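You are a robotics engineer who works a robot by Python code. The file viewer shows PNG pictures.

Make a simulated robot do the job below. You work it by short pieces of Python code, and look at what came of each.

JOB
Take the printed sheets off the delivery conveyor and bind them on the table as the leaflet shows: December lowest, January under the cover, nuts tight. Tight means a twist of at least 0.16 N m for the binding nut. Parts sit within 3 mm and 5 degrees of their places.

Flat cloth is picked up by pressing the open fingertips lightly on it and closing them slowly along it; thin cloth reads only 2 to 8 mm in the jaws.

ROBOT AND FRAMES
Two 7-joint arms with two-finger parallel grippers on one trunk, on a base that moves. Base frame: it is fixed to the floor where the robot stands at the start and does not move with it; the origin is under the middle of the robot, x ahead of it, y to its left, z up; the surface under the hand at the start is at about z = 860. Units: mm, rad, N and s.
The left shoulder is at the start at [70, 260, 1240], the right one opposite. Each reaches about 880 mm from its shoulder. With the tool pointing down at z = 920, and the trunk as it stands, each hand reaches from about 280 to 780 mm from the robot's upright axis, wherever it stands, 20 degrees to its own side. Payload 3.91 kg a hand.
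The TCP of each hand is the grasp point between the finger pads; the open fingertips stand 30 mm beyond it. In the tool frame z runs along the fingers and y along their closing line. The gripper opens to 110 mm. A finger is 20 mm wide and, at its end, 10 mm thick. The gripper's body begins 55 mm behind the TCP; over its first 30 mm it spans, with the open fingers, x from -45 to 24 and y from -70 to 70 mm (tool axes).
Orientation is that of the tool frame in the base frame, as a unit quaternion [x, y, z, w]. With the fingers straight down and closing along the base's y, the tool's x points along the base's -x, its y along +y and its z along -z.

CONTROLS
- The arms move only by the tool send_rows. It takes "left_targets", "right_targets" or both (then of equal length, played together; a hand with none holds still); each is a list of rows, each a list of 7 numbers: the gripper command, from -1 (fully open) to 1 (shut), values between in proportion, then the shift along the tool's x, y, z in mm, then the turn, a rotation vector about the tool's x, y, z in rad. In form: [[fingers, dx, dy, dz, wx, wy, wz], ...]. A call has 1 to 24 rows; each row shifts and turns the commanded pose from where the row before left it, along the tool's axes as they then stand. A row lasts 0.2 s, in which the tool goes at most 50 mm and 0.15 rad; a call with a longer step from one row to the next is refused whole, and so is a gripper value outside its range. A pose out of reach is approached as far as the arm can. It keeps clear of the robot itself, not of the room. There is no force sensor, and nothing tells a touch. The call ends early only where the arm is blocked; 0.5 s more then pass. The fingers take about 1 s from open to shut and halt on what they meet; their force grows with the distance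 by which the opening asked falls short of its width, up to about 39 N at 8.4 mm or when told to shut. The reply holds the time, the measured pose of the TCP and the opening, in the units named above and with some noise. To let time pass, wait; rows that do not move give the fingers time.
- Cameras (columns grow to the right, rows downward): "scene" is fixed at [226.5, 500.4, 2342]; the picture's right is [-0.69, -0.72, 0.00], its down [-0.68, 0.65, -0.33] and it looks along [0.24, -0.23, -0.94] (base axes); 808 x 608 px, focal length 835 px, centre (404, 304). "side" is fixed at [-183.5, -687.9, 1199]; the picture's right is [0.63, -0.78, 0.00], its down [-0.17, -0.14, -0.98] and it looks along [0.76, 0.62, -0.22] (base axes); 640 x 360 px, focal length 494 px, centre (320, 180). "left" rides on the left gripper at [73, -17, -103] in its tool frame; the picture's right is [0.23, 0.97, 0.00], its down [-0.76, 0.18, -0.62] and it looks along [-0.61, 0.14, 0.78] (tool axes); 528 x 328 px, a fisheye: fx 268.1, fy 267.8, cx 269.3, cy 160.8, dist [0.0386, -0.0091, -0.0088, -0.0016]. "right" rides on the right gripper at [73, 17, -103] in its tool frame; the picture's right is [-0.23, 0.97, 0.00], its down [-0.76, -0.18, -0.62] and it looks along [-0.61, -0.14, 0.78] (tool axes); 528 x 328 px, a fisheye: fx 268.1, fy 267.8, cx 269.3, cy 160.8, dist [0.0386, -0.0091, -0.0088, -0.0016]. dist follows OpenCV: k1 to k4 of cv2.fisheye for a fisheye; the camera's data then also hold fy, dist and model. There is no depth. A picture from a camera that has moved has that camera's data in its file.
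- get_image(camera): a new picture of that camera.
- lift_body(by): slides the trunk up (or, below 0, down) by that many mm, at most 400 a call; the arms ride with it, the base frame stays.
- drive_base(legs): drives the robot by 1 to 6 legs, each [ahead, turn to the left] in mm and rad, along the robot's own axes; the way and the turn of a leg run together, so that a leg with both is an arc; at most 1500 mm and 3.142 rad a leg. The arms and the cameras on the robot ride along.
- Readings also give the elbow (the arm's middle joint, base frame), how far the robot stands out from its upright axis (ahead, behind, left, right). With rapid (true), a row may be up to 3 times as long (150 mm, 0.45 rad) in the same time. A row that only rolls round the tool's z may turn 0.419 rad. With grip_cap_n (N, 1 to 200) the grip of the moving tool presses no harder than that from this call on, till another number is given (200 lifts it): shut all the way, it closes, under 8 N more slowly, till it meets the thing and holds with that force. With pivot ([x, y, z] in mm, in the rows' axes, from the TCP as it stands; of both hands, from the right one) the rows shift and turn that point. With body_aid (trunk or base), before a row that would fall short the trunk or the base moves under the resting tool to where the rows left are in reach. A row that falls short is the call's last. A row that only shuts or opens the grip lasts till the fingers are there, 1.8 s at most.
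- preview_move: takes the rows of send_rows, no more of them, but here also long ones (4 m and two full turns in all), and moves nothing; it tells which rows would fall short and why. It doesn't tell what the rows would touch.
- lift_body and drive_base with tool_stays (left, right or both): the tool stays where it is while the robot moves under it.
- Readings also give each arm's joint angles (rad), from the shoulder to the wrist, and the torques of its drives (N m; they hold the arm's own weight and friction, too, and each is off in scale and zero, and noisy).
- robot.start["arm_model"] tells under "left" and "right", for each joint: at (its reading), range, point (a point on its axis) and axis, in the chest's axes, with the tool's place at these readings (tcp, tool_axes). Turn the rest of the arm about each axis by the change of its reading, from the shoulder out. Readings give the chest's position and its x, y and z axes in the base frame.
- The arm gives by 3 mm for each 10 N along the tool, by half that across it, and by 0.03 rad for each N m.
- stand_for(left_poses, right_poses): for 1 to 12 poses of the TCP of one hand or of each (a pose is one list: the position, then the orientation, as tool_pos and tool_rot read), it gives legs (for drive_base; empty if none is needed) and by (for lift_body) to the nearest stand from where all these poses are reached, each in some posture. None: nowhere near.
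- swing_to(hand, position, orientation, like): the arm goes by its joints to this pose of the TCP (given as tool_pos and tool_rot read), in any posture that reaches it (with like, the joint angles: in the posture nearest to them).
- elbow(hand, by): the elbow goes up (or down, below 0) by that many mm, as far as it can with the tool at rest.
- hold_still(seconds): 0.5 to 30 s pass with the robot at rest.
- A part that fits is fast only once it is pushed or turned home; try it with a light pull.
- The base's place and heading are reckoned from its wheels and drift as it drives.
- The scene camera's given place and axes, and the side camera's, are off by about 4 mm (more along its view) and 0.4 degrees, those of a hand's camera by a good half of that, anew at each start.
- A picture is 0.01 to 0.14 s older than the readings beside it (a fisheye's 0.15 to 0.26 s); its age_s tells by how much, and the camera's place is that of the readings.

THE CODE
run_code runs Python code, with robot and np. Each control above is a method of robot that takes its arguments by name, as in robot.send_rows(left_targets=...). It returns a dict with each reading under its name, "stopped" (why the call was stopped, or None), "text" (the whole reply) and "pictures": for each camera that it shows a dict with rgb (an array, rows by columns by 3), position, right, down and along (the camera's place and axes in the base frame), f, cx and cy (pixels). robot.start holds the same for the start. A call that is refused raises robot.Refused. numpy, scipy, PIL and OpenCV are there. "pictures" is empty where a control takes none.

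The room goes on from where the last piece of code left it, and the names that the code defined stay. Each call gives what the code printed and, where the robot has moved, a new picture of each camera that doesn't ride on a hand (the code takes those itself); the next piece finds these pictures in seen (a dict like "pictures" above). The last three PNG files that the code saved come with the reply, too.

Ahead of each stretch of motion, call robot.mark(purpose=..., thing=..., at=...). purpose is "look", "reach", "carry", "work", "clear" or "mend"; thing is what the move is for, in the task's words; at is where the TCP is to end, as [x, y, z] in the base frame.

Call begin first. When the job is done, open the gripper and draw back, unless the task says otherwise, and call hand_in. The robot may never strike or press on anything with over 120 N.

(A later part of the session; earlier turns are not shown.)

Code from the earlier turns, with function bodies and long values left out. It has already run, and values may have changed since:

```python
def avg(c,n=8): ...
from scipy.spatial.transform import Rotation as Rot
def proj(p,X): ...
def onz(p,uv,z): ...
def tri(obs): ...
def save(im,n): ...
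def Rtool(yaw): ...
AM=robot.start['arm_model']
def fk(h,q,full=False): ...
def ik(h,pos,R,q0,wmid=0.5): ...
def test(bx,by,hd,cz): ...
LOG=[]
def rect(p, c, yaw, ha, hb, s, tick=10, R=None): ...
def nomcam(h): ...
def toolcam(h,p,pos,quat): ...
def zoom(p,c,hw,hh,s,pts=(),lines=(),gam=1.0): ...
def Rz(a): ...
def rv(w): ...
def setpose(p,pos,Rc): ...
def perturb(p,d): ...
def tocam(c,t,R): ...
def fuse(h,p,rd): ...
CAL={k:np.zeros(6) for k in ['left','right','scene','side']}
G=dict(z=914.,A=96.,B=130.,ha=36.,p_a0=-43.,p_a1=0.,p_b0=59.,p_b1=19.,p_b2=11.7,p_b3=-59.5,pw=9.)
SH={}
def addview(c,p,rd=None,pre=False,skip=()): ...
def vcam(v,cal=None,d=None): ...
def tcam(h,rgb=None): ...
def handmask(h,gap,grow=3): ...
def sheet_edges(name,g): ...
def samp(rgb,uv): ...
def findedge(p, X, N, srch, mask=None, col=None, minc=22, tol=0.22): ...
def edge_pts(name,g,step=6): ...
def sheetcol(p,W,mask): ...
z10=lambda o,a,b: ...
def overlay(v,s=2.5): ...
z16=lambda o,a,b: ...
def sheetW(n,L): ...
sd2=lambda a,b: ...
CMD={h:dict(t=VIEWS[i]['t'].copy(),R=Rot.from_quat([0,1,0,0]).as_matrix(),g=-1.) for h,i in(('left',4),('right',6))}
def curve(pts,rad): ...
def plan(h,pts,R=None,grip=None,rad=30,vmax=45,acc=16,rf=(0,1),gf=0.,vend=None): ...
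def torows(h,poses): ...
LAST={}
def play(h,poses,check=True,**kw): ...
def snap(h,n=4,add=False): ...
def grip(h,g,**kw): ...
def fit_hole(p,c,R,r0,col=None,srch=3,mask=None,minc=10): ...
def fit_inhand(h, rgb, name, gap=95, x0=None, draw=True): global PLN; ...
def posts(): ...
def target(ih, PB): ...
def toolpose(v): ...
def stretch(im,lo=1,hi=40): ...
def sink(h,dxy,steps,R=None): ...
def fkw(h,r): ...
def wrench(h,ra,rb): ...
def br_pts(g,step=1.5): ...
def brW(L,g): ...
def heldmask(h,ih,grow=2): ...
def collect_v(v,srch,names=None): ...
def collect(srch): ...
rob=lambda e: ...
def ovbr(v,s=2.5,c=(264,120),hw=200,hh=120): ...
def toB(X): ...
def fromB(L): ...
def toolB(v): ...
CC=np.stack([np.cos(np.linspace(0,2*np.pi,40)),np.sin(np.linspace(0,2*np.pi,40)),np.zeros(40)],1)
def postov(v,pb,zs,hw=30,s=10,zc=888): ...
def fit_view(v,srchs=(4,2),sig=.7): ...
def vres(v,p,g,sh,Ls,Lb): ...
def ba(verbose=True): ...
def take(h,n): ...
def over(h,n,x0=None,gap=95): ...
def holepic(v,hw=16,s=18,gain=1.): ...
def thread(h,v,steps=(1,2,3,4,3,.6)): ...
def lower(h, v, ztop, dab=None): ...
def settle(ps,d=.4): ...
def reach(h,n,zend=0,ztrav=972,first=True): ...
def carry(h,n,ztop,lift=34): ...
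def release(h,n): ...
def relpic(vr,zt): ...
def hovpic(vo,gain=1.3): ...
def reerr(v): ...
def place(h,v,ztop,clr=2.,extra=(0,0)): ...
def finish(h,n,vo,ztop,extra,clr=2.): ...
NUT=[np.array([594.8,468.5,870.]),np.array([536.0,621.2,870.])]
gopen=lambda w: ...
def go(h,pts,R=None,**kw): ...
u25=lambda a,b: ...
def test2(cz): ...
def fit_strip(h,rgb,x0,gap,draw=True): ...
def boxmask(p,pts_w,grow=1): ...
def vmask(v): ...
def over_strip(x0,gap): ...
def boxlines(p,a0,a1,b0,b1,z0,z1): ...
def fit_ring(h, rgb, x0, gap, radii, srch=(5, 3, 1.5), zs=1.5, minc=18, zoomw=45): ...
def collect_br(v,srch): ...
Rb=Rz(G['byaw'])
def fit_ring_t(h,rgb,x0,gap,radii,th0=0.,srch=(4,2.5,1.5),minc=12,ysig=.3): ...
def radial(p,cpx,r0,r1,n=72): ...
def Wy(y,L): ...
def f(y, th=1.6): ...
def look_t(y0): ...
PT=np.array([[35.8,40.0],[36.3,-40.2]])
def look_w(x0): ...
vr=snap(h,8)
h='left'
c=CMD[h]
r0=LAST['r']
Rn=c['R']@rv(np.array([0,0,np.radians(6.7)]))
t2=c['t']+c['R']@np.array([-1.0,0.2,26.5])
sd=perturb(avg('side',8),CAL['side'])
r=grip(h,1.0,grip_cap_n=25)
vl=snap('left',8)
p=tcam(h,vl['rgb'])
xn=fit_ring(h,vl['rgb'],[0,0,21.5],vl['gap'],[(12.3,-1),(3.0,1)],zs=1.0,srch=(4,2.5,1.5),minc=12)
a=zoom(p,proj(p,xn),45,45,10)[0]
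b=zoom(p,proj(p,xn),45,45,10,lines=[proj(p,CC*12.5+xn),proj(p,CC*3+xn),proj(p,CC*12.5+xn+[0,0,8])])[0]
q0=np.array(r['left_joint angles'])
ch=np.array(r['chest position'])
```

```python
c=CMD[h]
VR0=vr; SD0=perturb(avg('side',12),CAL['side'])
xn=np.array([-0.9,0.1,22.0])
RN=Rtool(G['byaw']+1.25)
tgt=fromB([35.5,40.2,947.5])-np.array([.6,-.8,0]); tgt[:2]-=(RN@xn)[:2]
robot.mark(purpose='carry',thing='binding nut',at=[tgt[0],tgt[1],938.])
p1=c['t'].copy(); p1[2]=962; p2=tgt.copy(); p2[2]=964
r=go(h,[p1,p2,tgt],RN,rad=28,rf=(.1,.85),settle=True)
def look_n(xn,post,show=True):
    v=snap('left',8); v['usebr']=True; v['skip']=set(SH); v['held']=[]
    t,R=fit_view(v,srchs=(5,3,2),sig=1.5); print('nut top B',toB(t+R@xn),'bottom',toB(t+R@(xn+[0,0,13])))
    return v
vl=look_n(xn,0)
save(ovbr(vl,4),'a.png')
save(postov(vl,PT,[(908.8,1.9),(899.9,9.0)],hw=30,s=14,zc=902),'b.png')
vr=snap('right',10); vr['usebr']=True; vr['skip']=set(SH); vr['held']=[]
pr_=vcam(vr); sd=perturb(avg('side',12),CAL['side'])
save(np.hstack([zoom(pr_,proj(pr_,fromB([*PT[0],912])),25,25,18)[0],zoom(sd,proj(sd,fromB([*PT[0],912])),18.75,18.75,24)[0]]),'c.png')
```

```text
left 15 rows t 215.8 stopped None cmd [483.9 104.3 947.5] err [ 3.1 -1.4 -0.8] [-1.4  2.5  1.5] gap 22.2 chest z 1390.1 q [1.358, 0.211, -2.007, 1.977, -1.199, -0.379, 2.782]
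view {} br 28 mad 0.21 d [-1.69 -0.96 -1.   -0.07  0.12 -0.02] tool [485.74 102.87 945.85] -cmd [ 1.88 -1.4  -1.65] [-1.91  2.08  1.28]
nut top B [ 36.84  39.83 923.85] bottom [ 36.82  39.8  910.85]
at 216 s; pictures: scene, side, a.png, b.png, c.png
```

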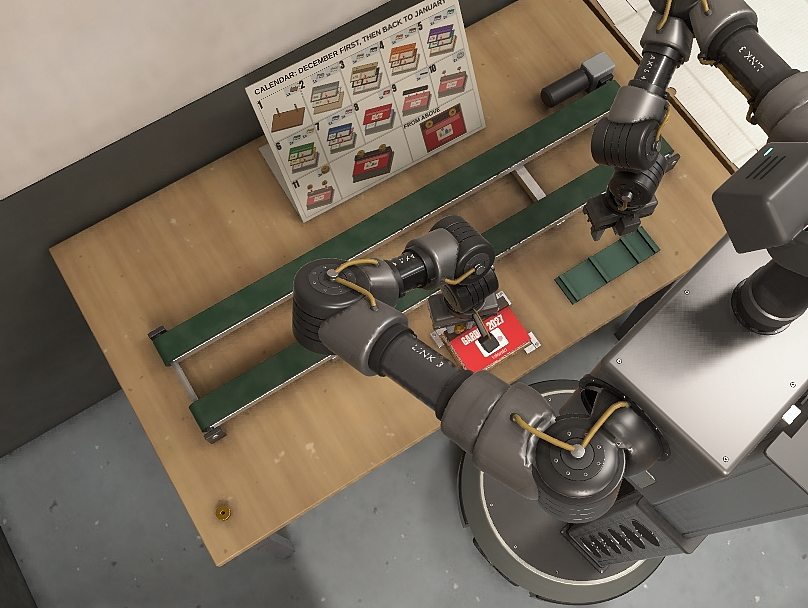

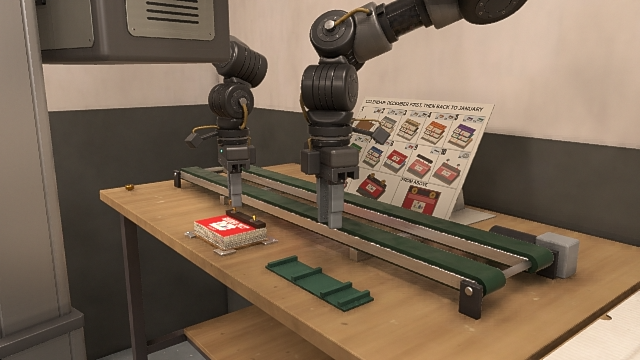

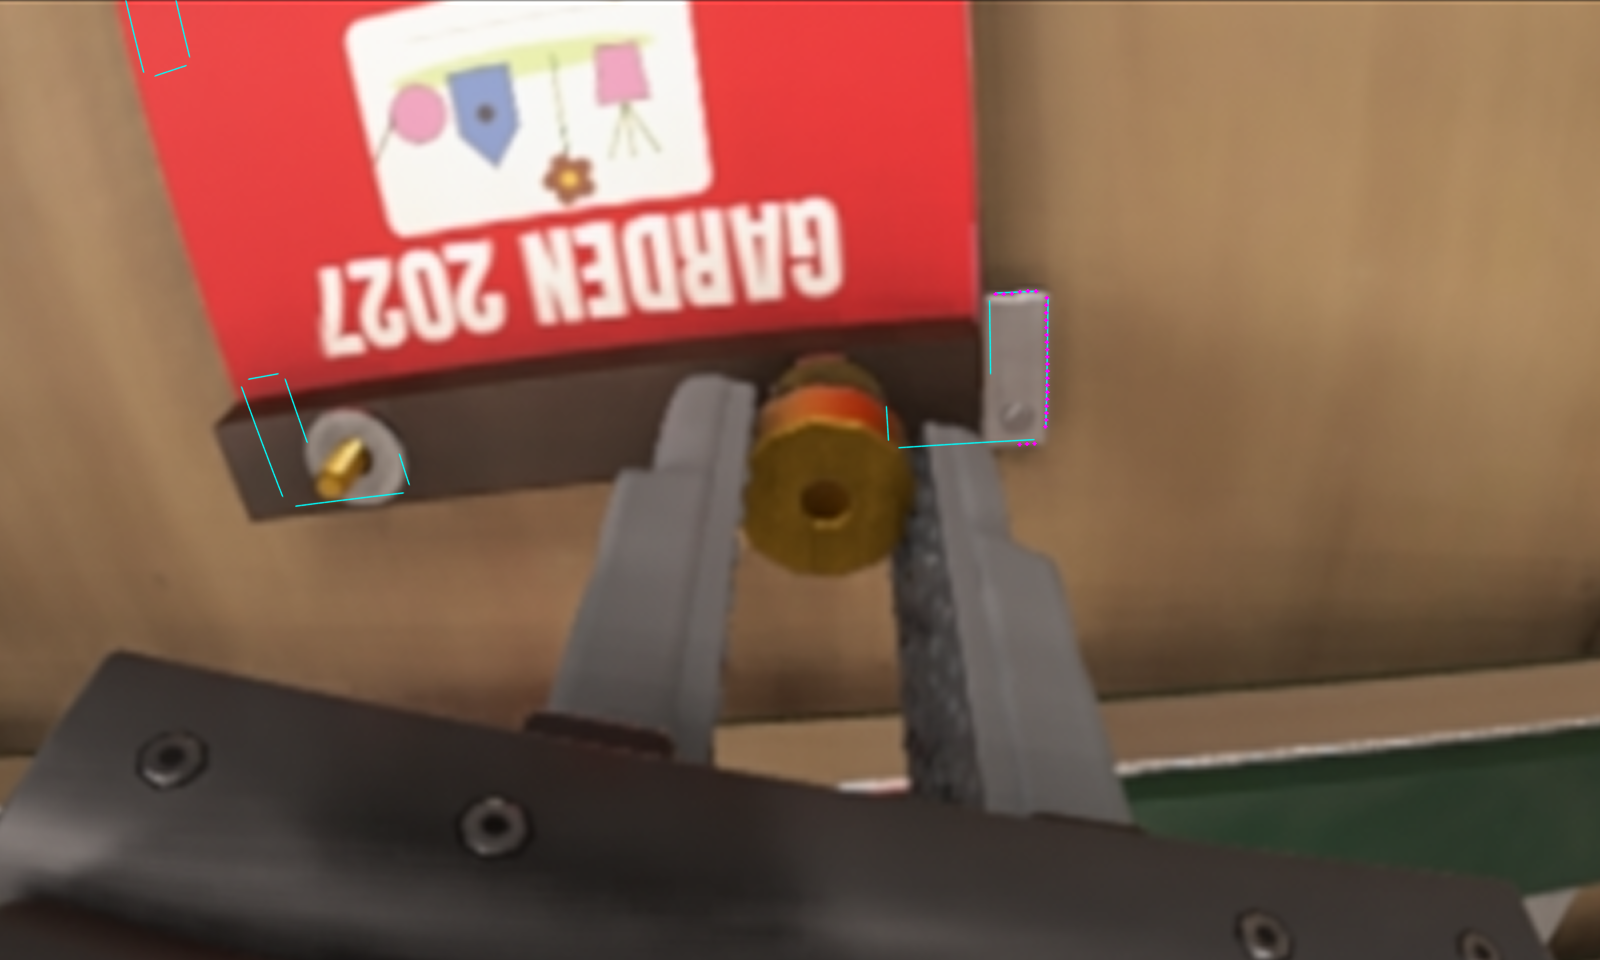

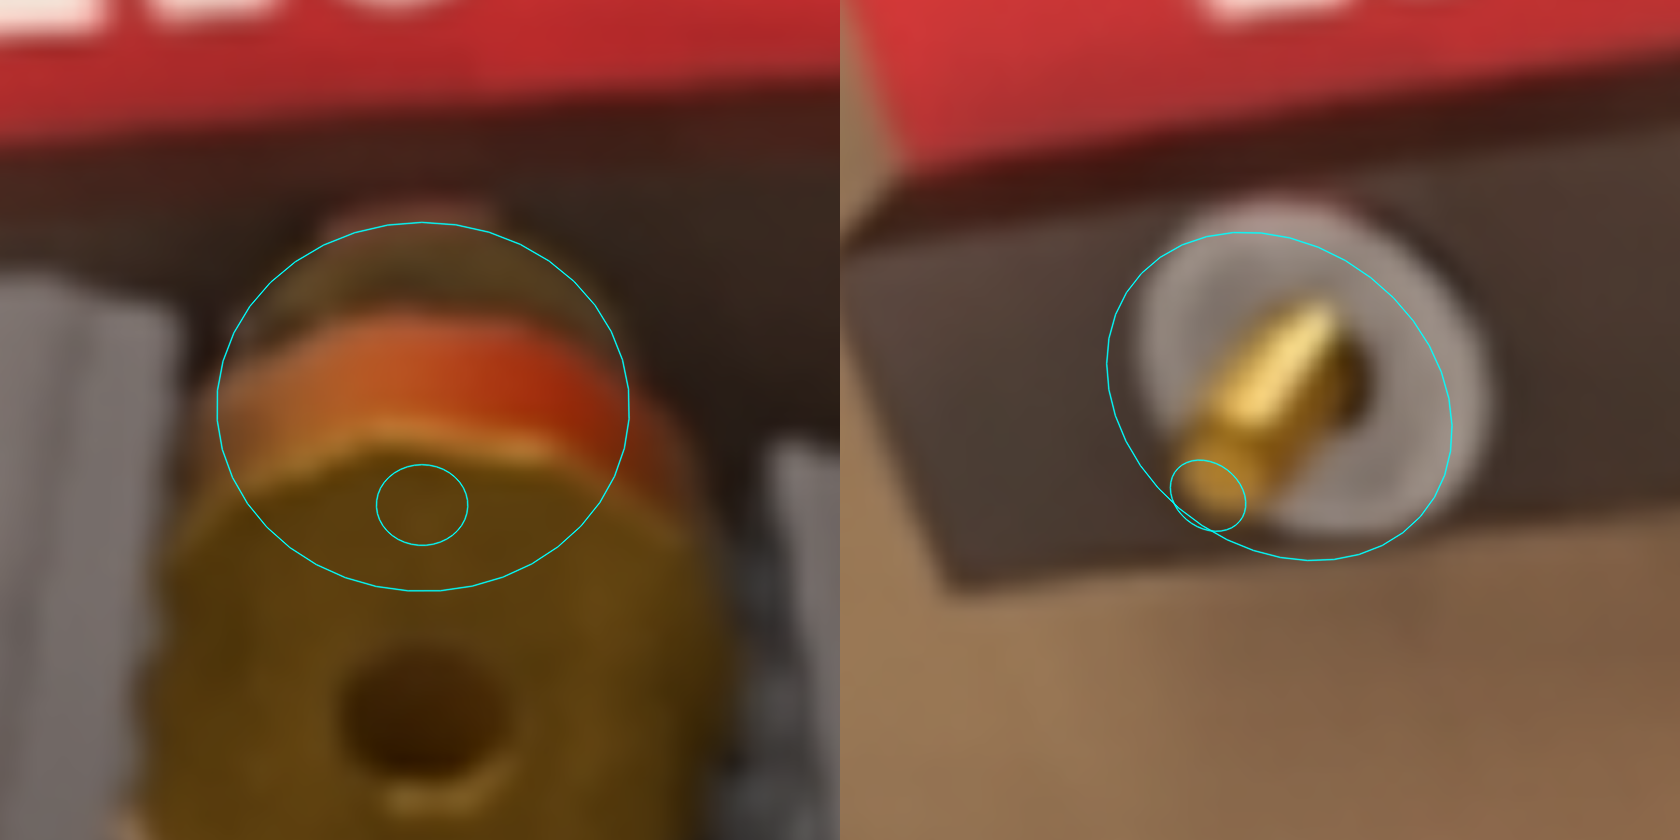

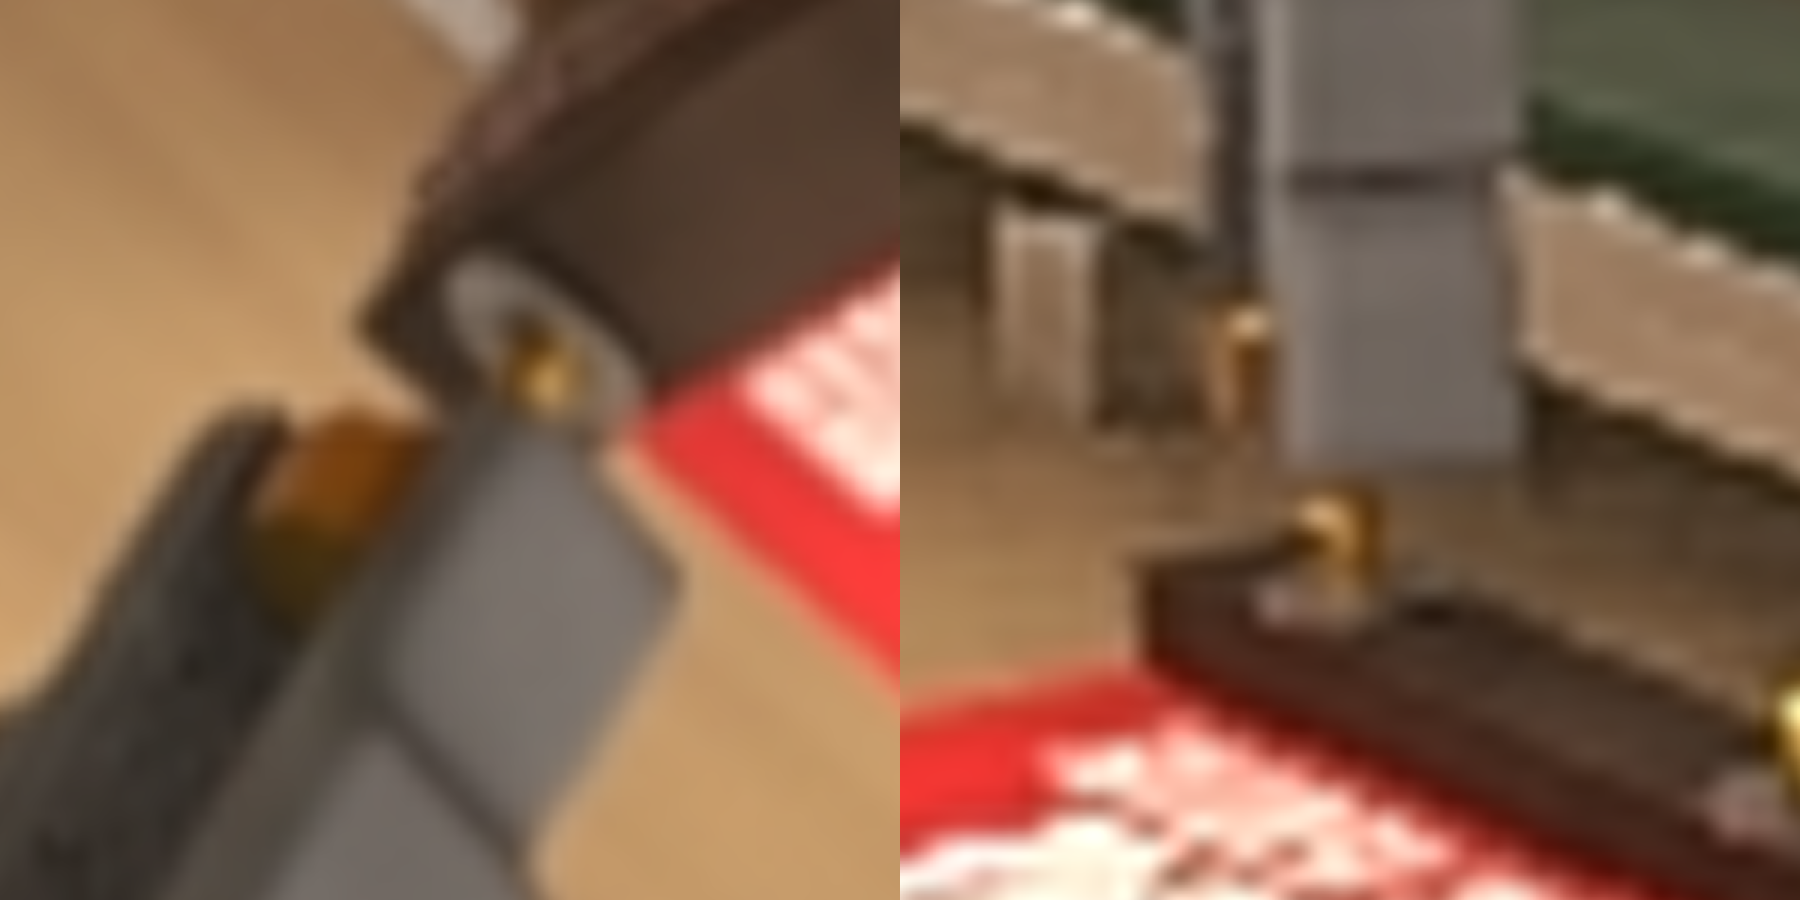

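```python
def tipB(v,P,z=908.8,uv=None):
    p=vcam(v); return toB(onz(p,uv,z))
pl=vcam(vl); im,o=zoom(pl,proj(pl,fromB([*PT[1],902])),30,30,14)
print(toB(onz(pl,np.array(o)+(np.array([1220-840,475])+.5)/14-.5,908.8)))
r1=LAST['r']
d=(Rb@np.array([-1.6,0.6,0]))[:2]
r=play(h,sink(h,d,[0.6,0.6,0]),check=False); print(wrench(h,r,r1))
vl=look_n(xn,0)
def shown(vl,k):
    a=postov(vl,PT,[(908.8,1.9),(899.9,9.0)],hw=30,s=14,zc=902); save(a,'b.png')
    vr=snap('right',10); pr_=vcam(vr); sd=perturb(avg('side',12),CAL['side'])
    t,R=toolpose(vl)
    save(np.hstack([zoom(pr_,proj(vcam(VR0),fromB([*PT[k],912])),25,25,18)[0],zoom(sd,proj(sd,fromB([*PT[k],912])),18.75,18.75,24)[0]]),'c.png')
shown(vl,0)
```

```text
[ 35.34 -39.18 908.8 ]
left 3 rows t 216.5 stopped None cmd [482.4 105.2 946.3] err [ 2.3 -1.1 -0.3] [-1.4  2.5  1.5] gap 22.2 chest z 1390.1 q [1.356, 0.213, -2.009, 1.983, -1.199, -0.382, 2.787]
[ 0.57  0.88  0.77 -0.42  0.25 -0.04]
view {} br 28 mad 0.17 d [-0.54 -1.17 -0.54 -0.07  0.05 -0.03] tool [484.25 103.46 945.38] -cmd [ 1.83 -1.72 -0.92] [-2.18  2.76  0.49]
nut top B [ 35.25  40.09 923.38] bottom [ 35.22  40.05 910.38]
at 217 s; pictures: scene, side, b.png, c.png
```

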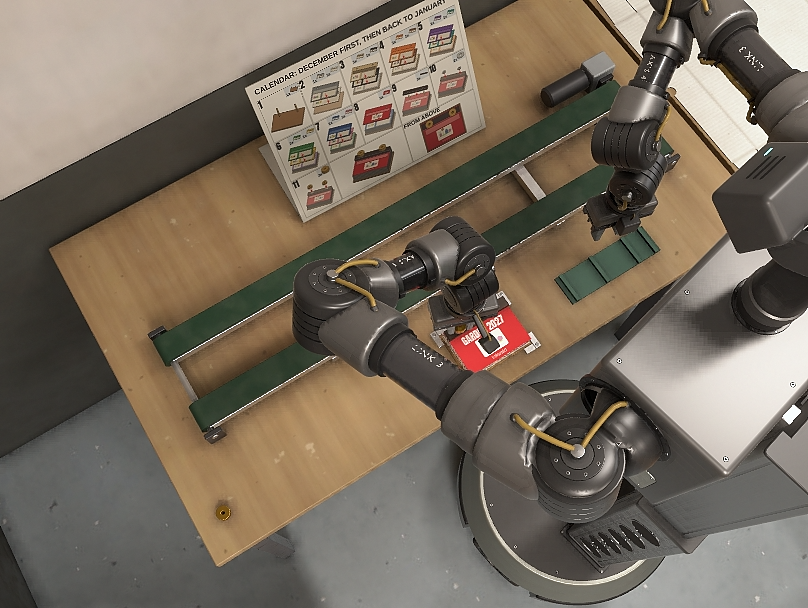

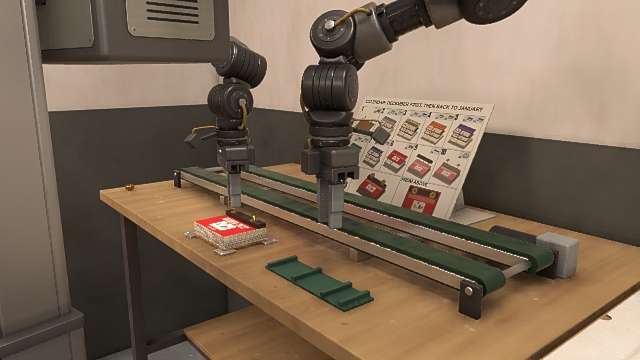

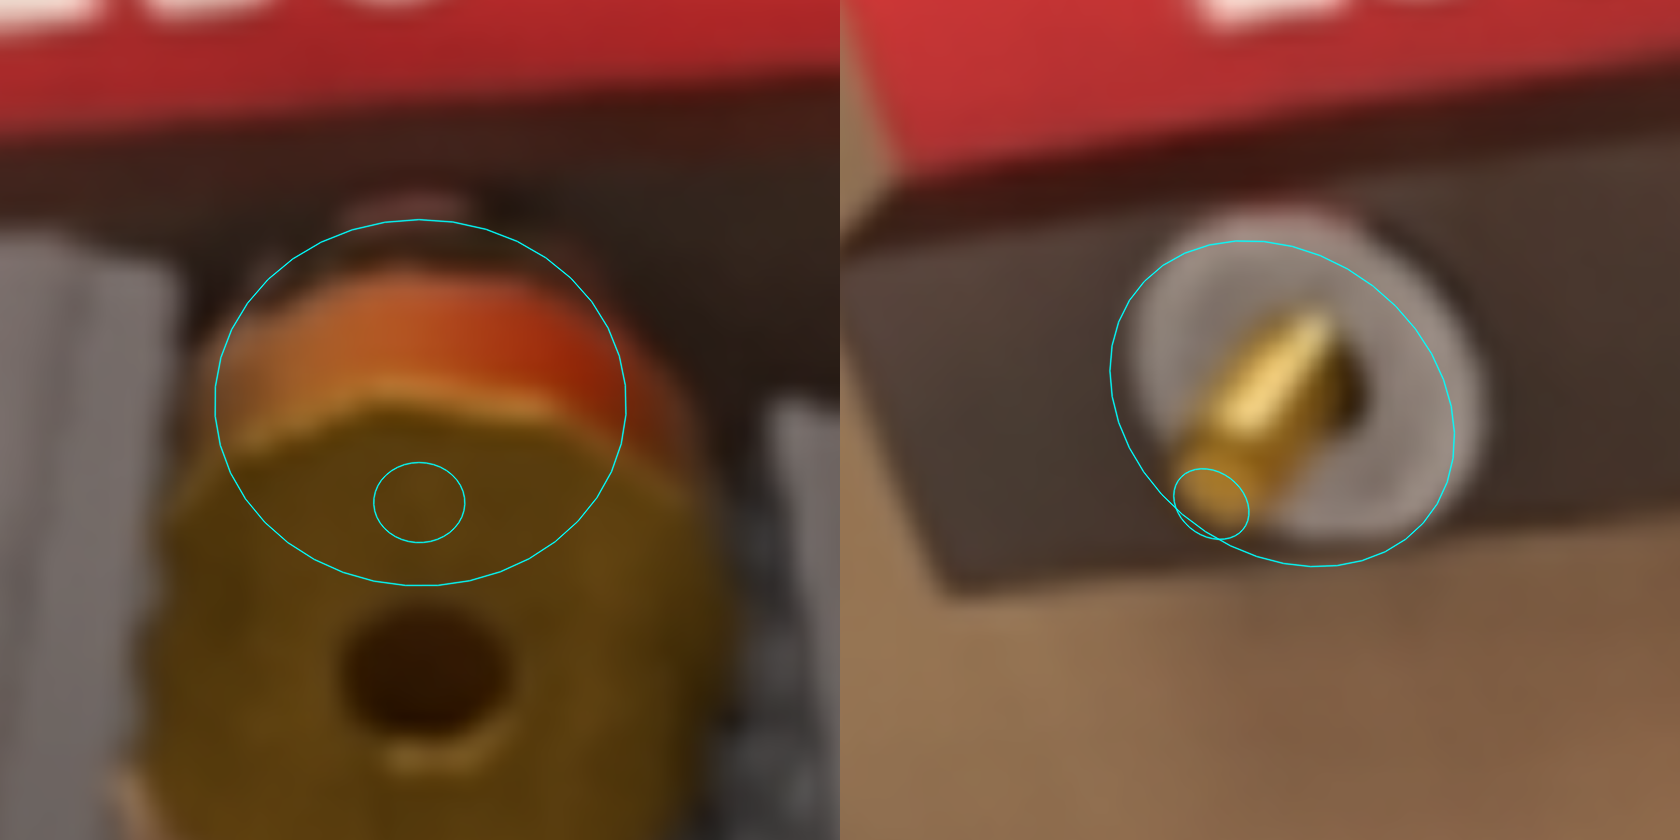

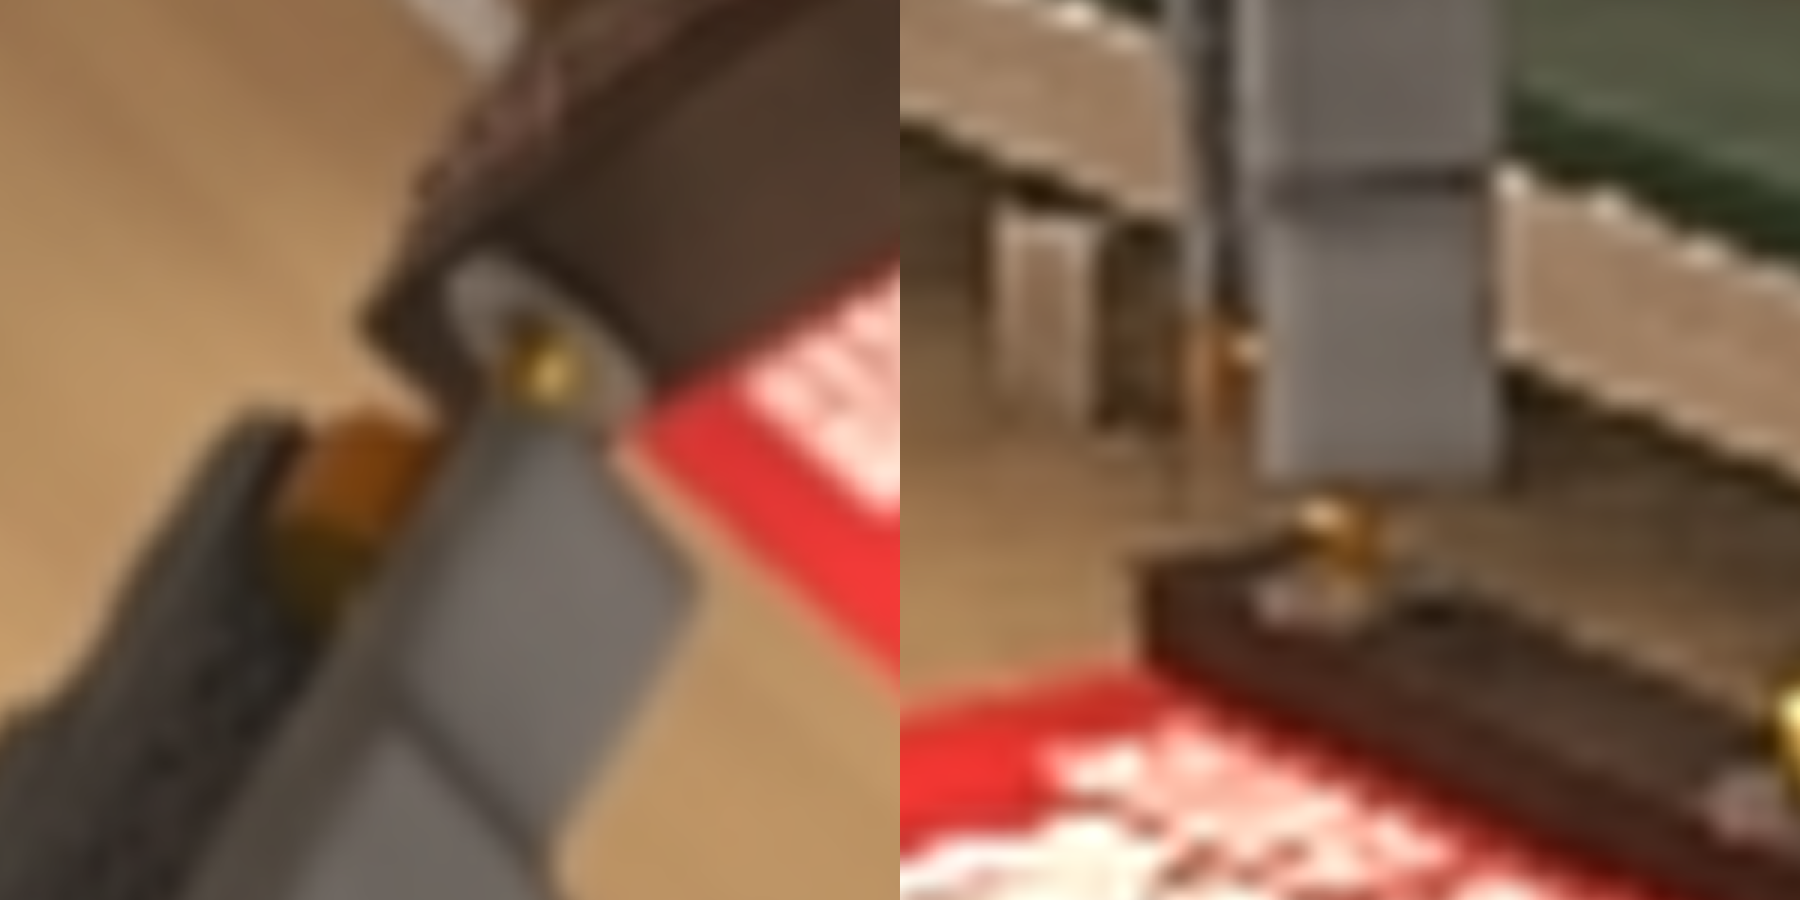

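```python
rfree=LAST['r']
d=(Rb@np.array([0.0,0.25,0]))[:2]
r=play(h,sink(h,d,[1.6,1.7,1.7,0]),check=False); print(wrench(h,r,rfree), r['left_joint torques'])
vl=look_n(xn,0); shown(vl,0)
```

```text
left 4 rows t 217.4 stopped None cmd [482.5 105.4 941.3] err [ 2.5 -1.2 -0.3] [-1.4  2.5  1.5] gap 22.5 chest z 1390.1 q [1.344, 0.213, -2.012, 1.969, -1.192, -0.391, 2.773]
[ 0.26 -0.58  0.97  0.16 -0.14  0.04] [18.55, -0.35, 5.47, 2.34, 0.04, 0.18, -0.05]
view {} br 27 mad 0.15 d [-0.86 -1.45 -0.74 -0.09  0.07 -0.02] tool [484.76 103.47 940.15] -cmd [ 2.29 -1.96 -1.15] [-1.56  2.46  1.8 ]
nut top B [ 35.75  40.22 918.14] bottom [ 35.72  40.19 905.14]
at 217 s; pictures: scene, side, b.png, c.png
```

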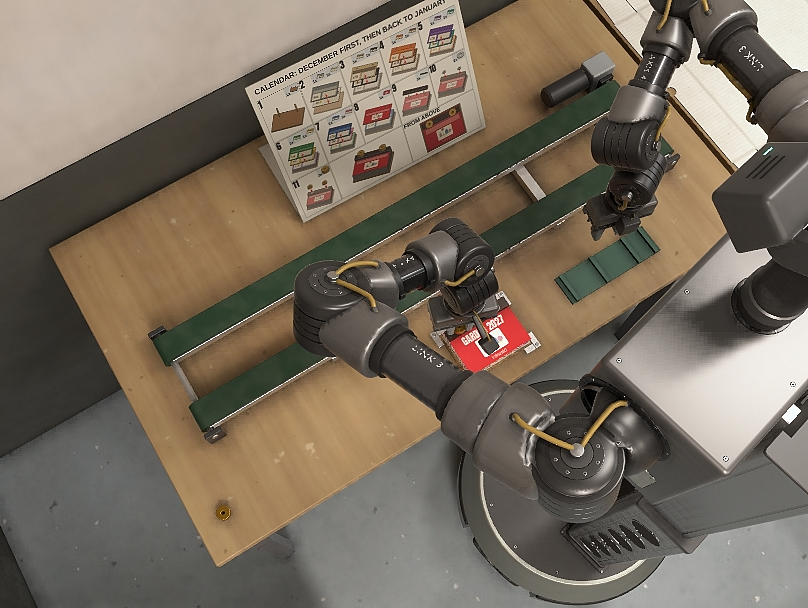

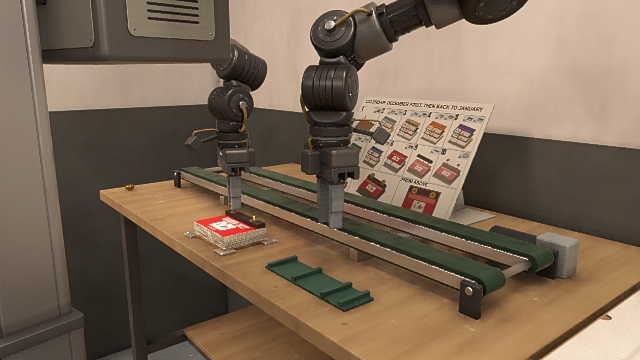

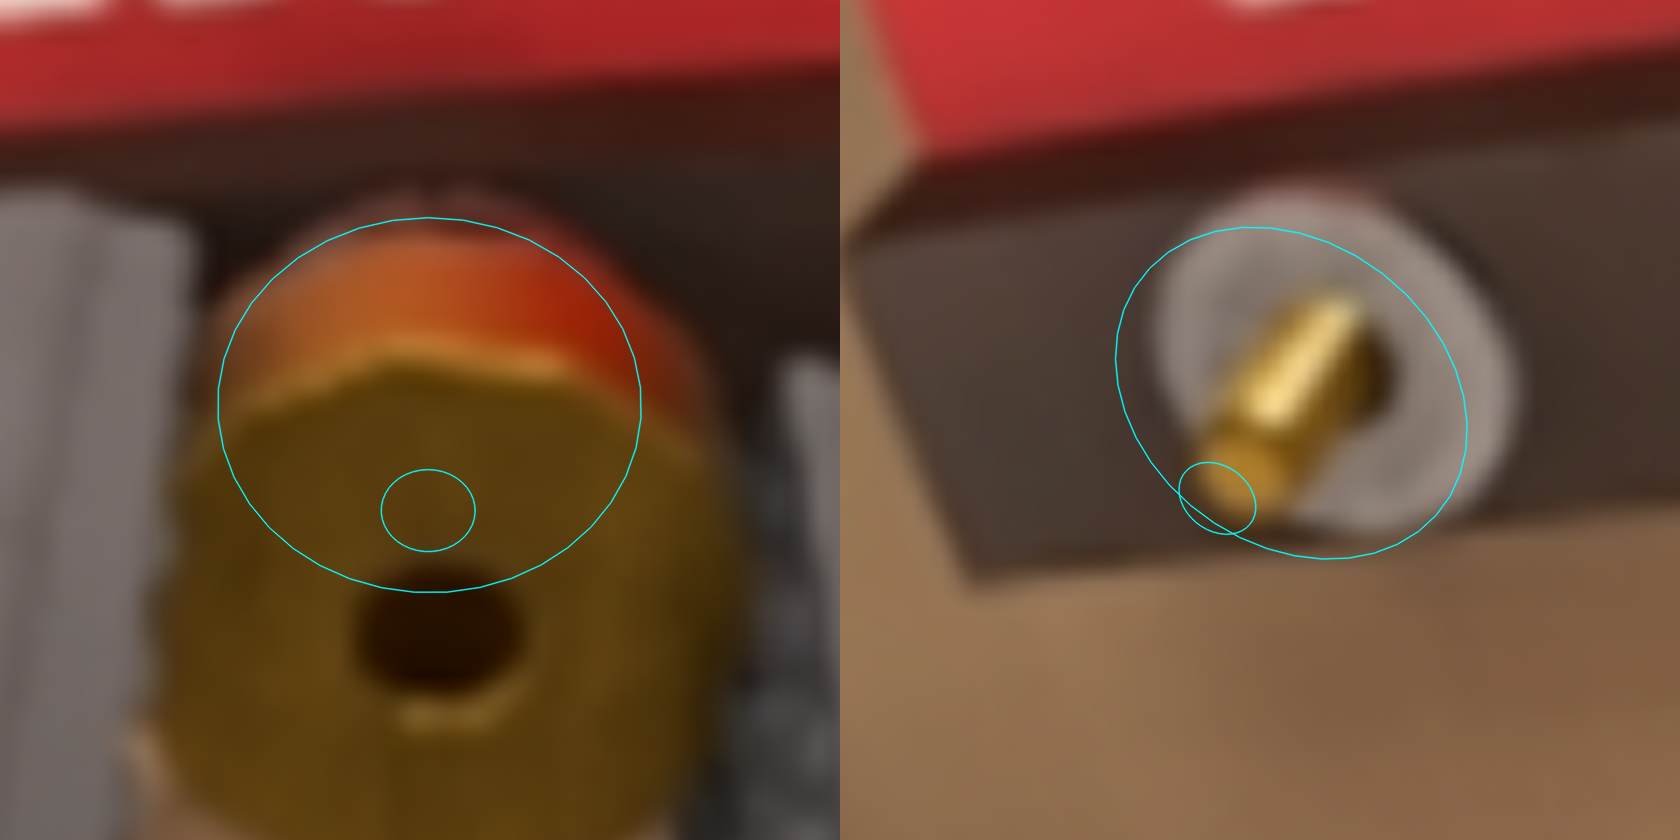

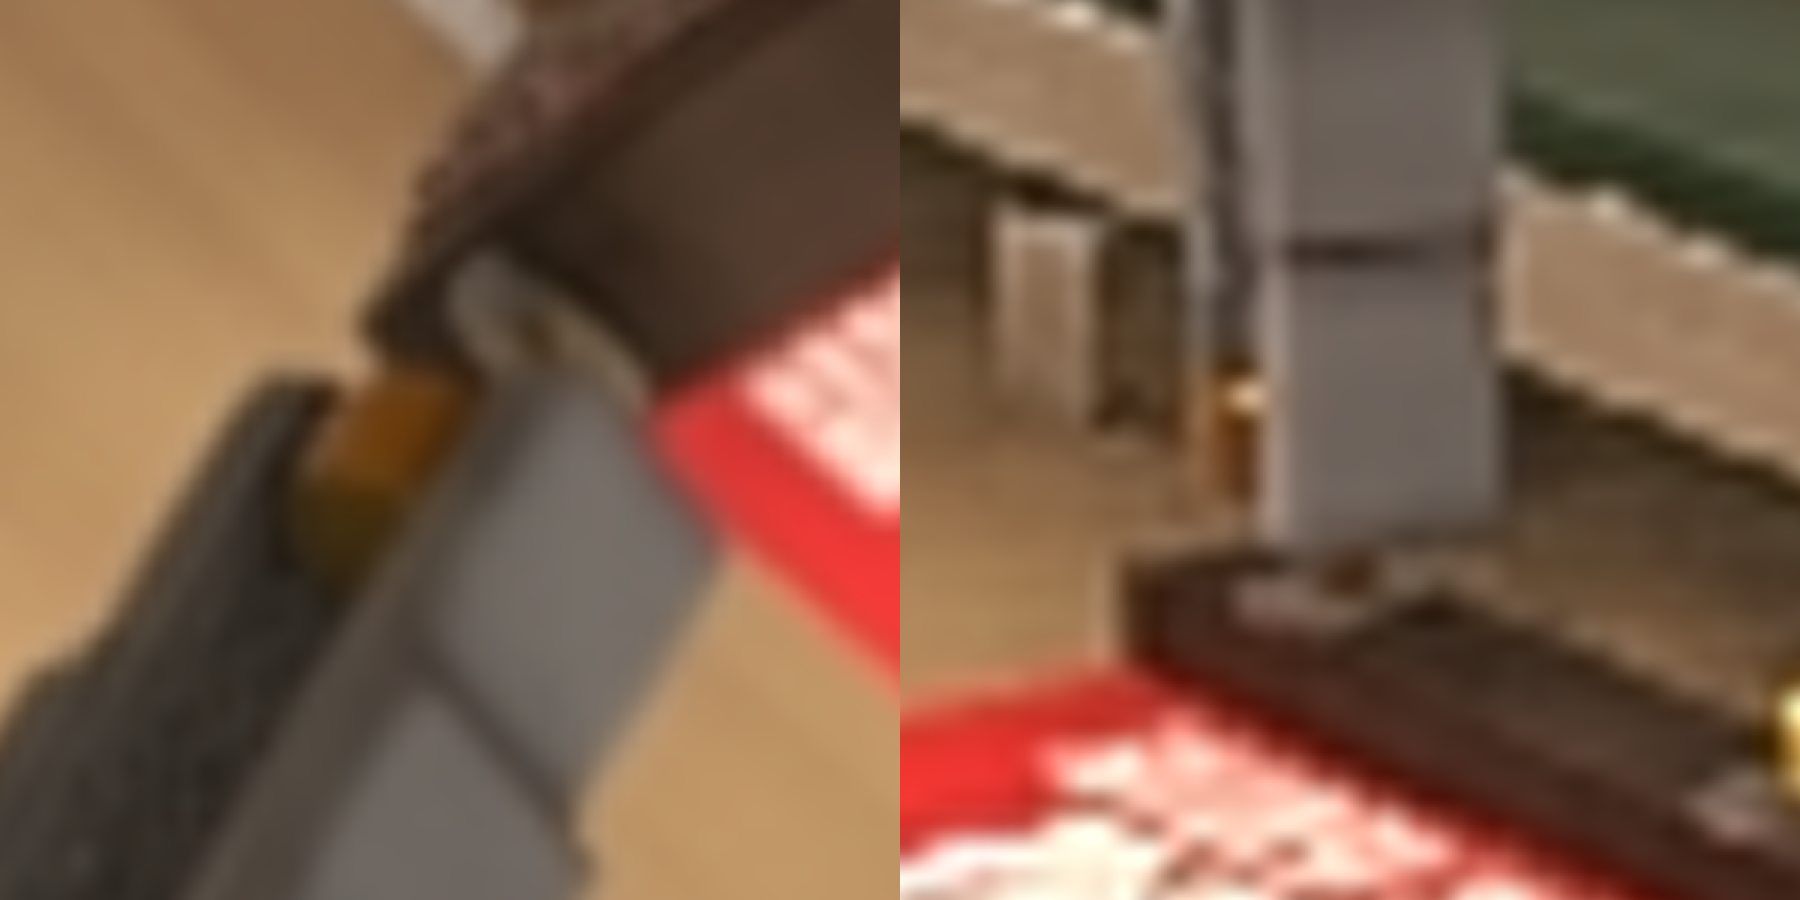

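```python
r=play(h,sink(h,np.zeros(2),[1.5,1.5,0]),check=False); print(wrench(h,r,rfree), r['left_joint torques'])
vl=look_n(xn,0); shown(vl,0)
```

```text
left 3 rows t 218.1 stopped None cmd [482.5 105.4 938.3] err [ 4.3 -1.8  0.6] [-1.4  2.5  1.5] gap 22.2 chest z 1390.3 q [1.34, 0.213, -2.012, 1.962, -1.19, -0.391, 2.766]
[ 2.84  0.8   5.68 -0.03  0.05 -0.04] [15.52, -1.0, 5.04, 2.6, 0.22, 0.46, 0.04]
view {} br 28 mad 0.12 d [-1.48 -0.07 -0.82 -0.02  0.09  0.  ] tool [484.72 103.37 938.6 ] -cmd [ 2.25 -2.06  0.3 ] [-1.91  1.58  0.28]
nut top B [ 35.75  40.11 916.6 ] bottom [ 35.73  40.08 903.6 ]
at 218 s; pictures: scene, side, b.png, c.png
```

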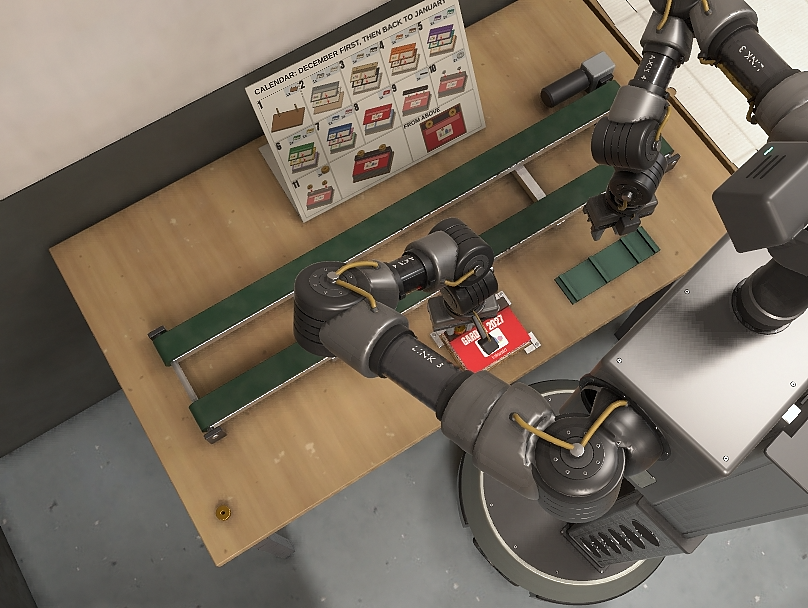

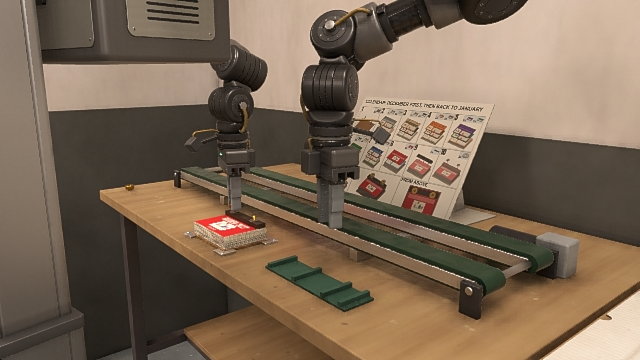

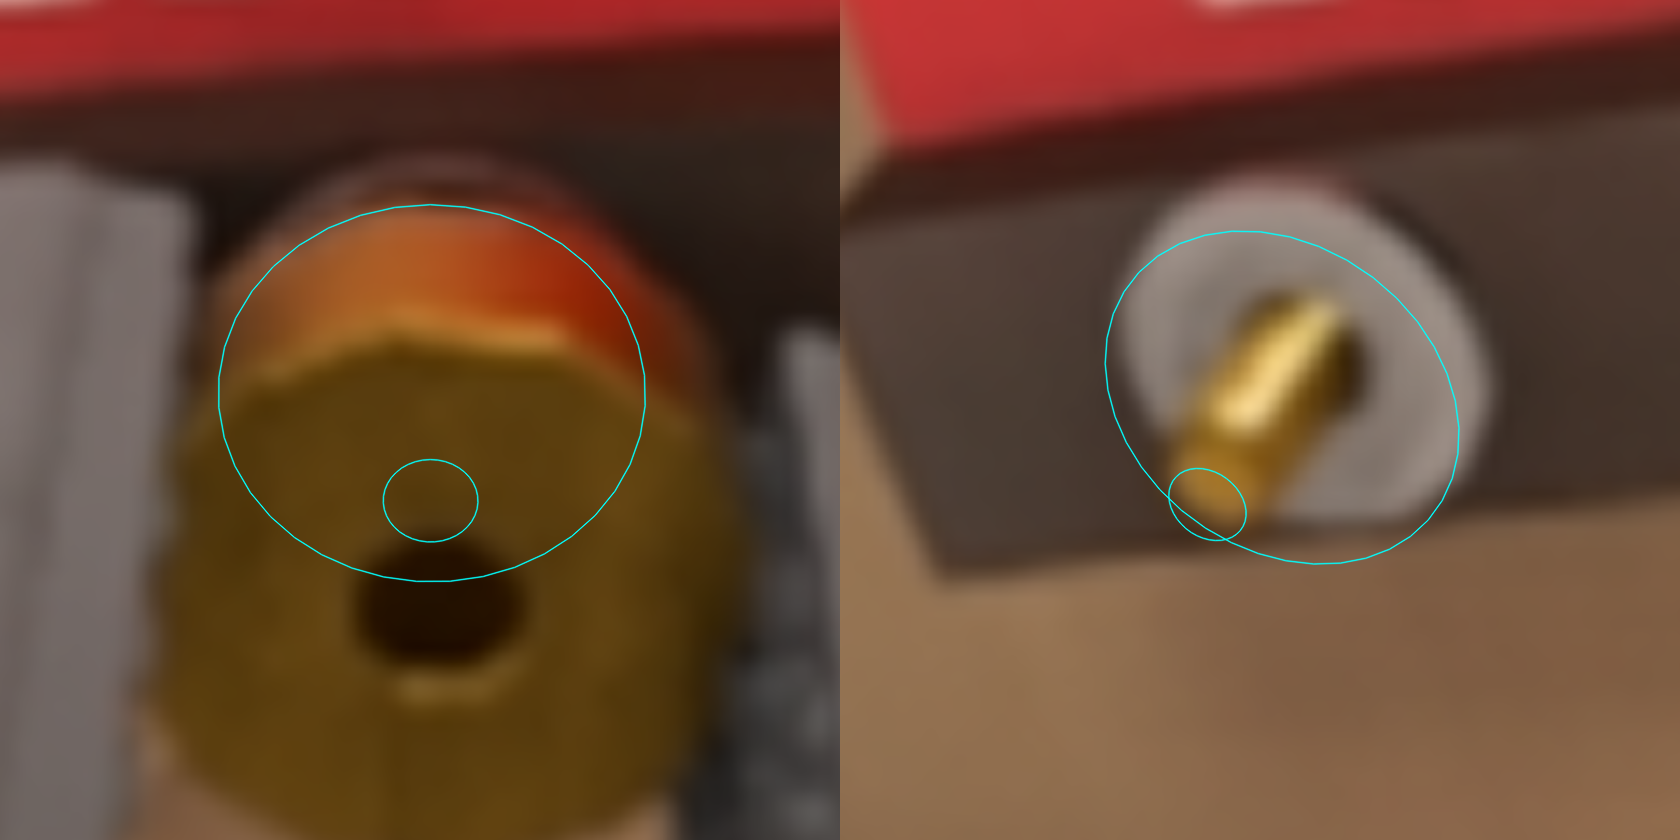

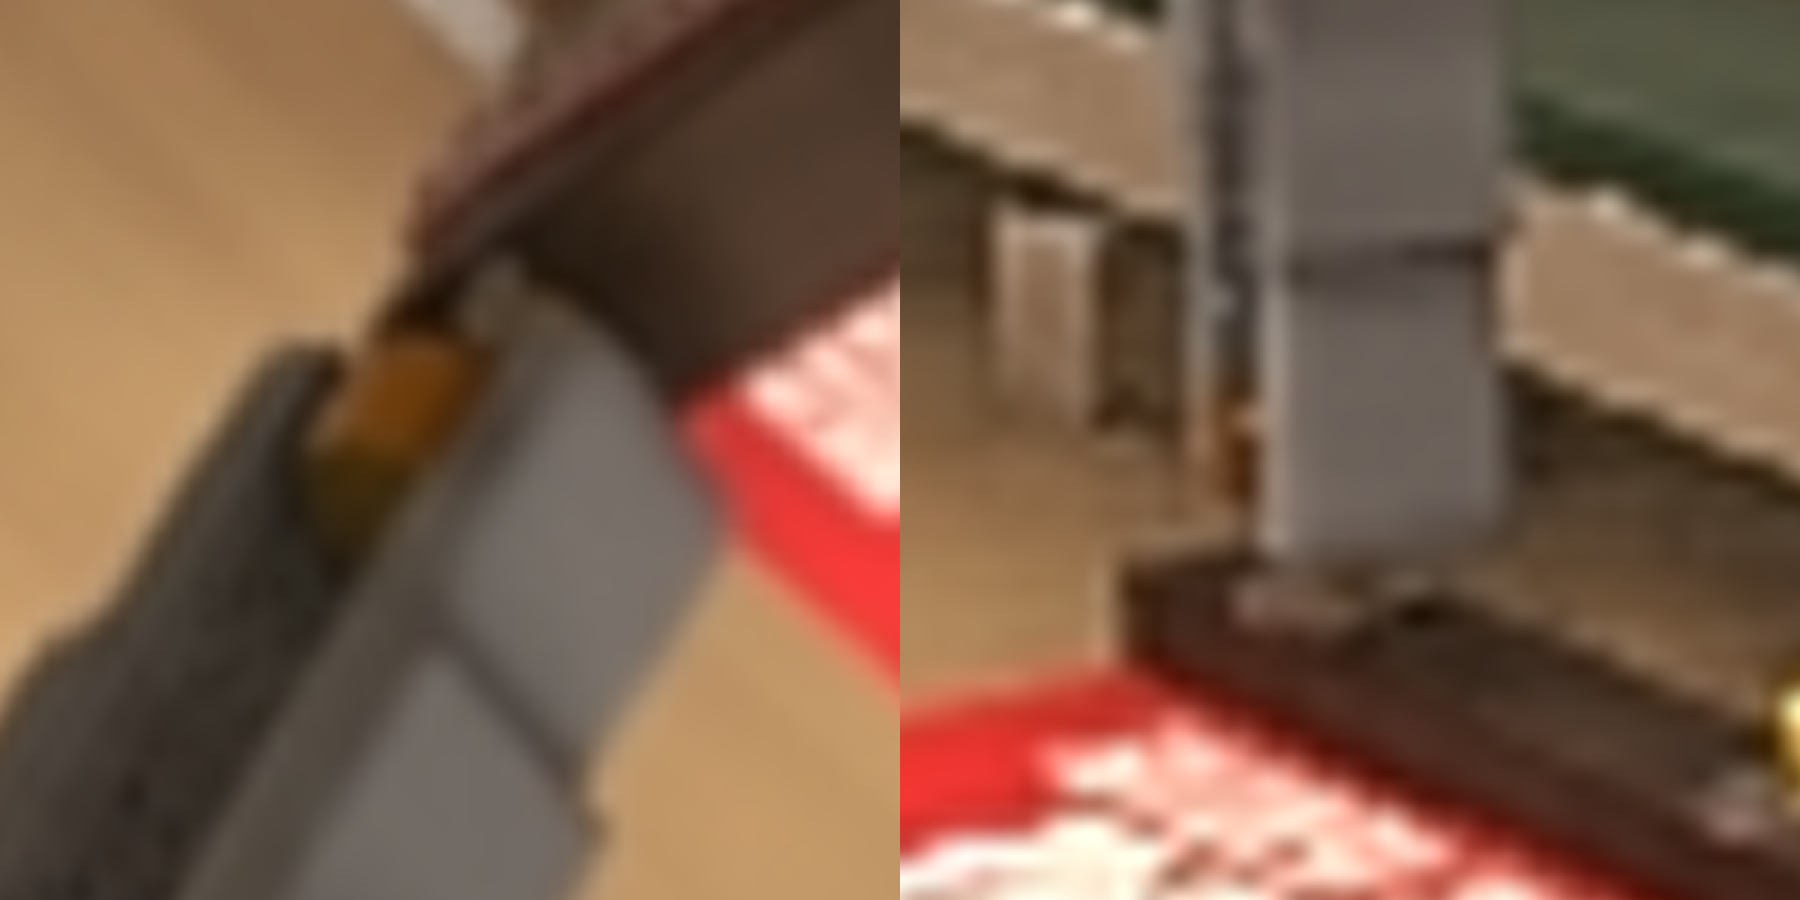

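```python
def twist(h,ang,dz,xn,step=.4,g=None,ease=True):
    # turn about the nut's axis, clockwise seen from above for ang>0, sinking by dz
    c=CMD[h]; n=int(np.ceil(abs(ang)/step)); e=np.array([xn[0],xn[1],0.]); piv=c['t']+c['R']@e; out=[]
    for f in np.arange(1,n+1)/n:
        R=c['R']@rv(np.array([0,0,ang*f])); out.append((piv-R@e-[0,0,dz*f],R,c['g'] if g is None else g))
    return out
def tq(r): 
    w=wrench(h,r,rfree); print('force',w[:3].round(1),'j7 torque',r['left_joint torques'][6],'j7',r['left_joint angles'][6],r['text'].split("left joints allow")[1].split('\n')[0] if "left joints allow" in r['text'] else '')
xe=np.array([-.7,.05])
robot.mark(purpose='work',thing='binding nut',at=(CMD[h]['t']-[0,0,3]).tolist())
ps=twist(h,2.0,0.6,xe)
try: r=play(h,ps,check='show')
except robot.Refused as e: print('refused',e)
tq(r)
vl=look_n(xn,0); shown(vl,0)
```

```text
every row is in reach
left 5 rows t 219.6 stopped None cmd [483.6 105.6 937.7] err [ 1.8 -1.5  1.4] [1.3 2.5 5.8] gap 22.2 chest z 1389.6 q [1.461, 0.138, -2.203, 1.976, -1.002, -0.337, 0.82]
force [-3.3 -1.1  6.1] j7 torque -0.1 j7 0.82  a turn about the tool's z of: [3.84, -2.269]
view {} br 72 mad 0.6 d [-2.19  1.13 -0.69  0.06  0.07  0.23] tool [483.32 105.45 938.08] -cmd [-0.31 -0.11  0.38] [2.43 3.7  5.03]
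nut top B [ 32.47  41.4  916.08] bottom [ 32.42  41.42 903.08]
at 220 s; pictures: scene, side, b.png, c.png
```

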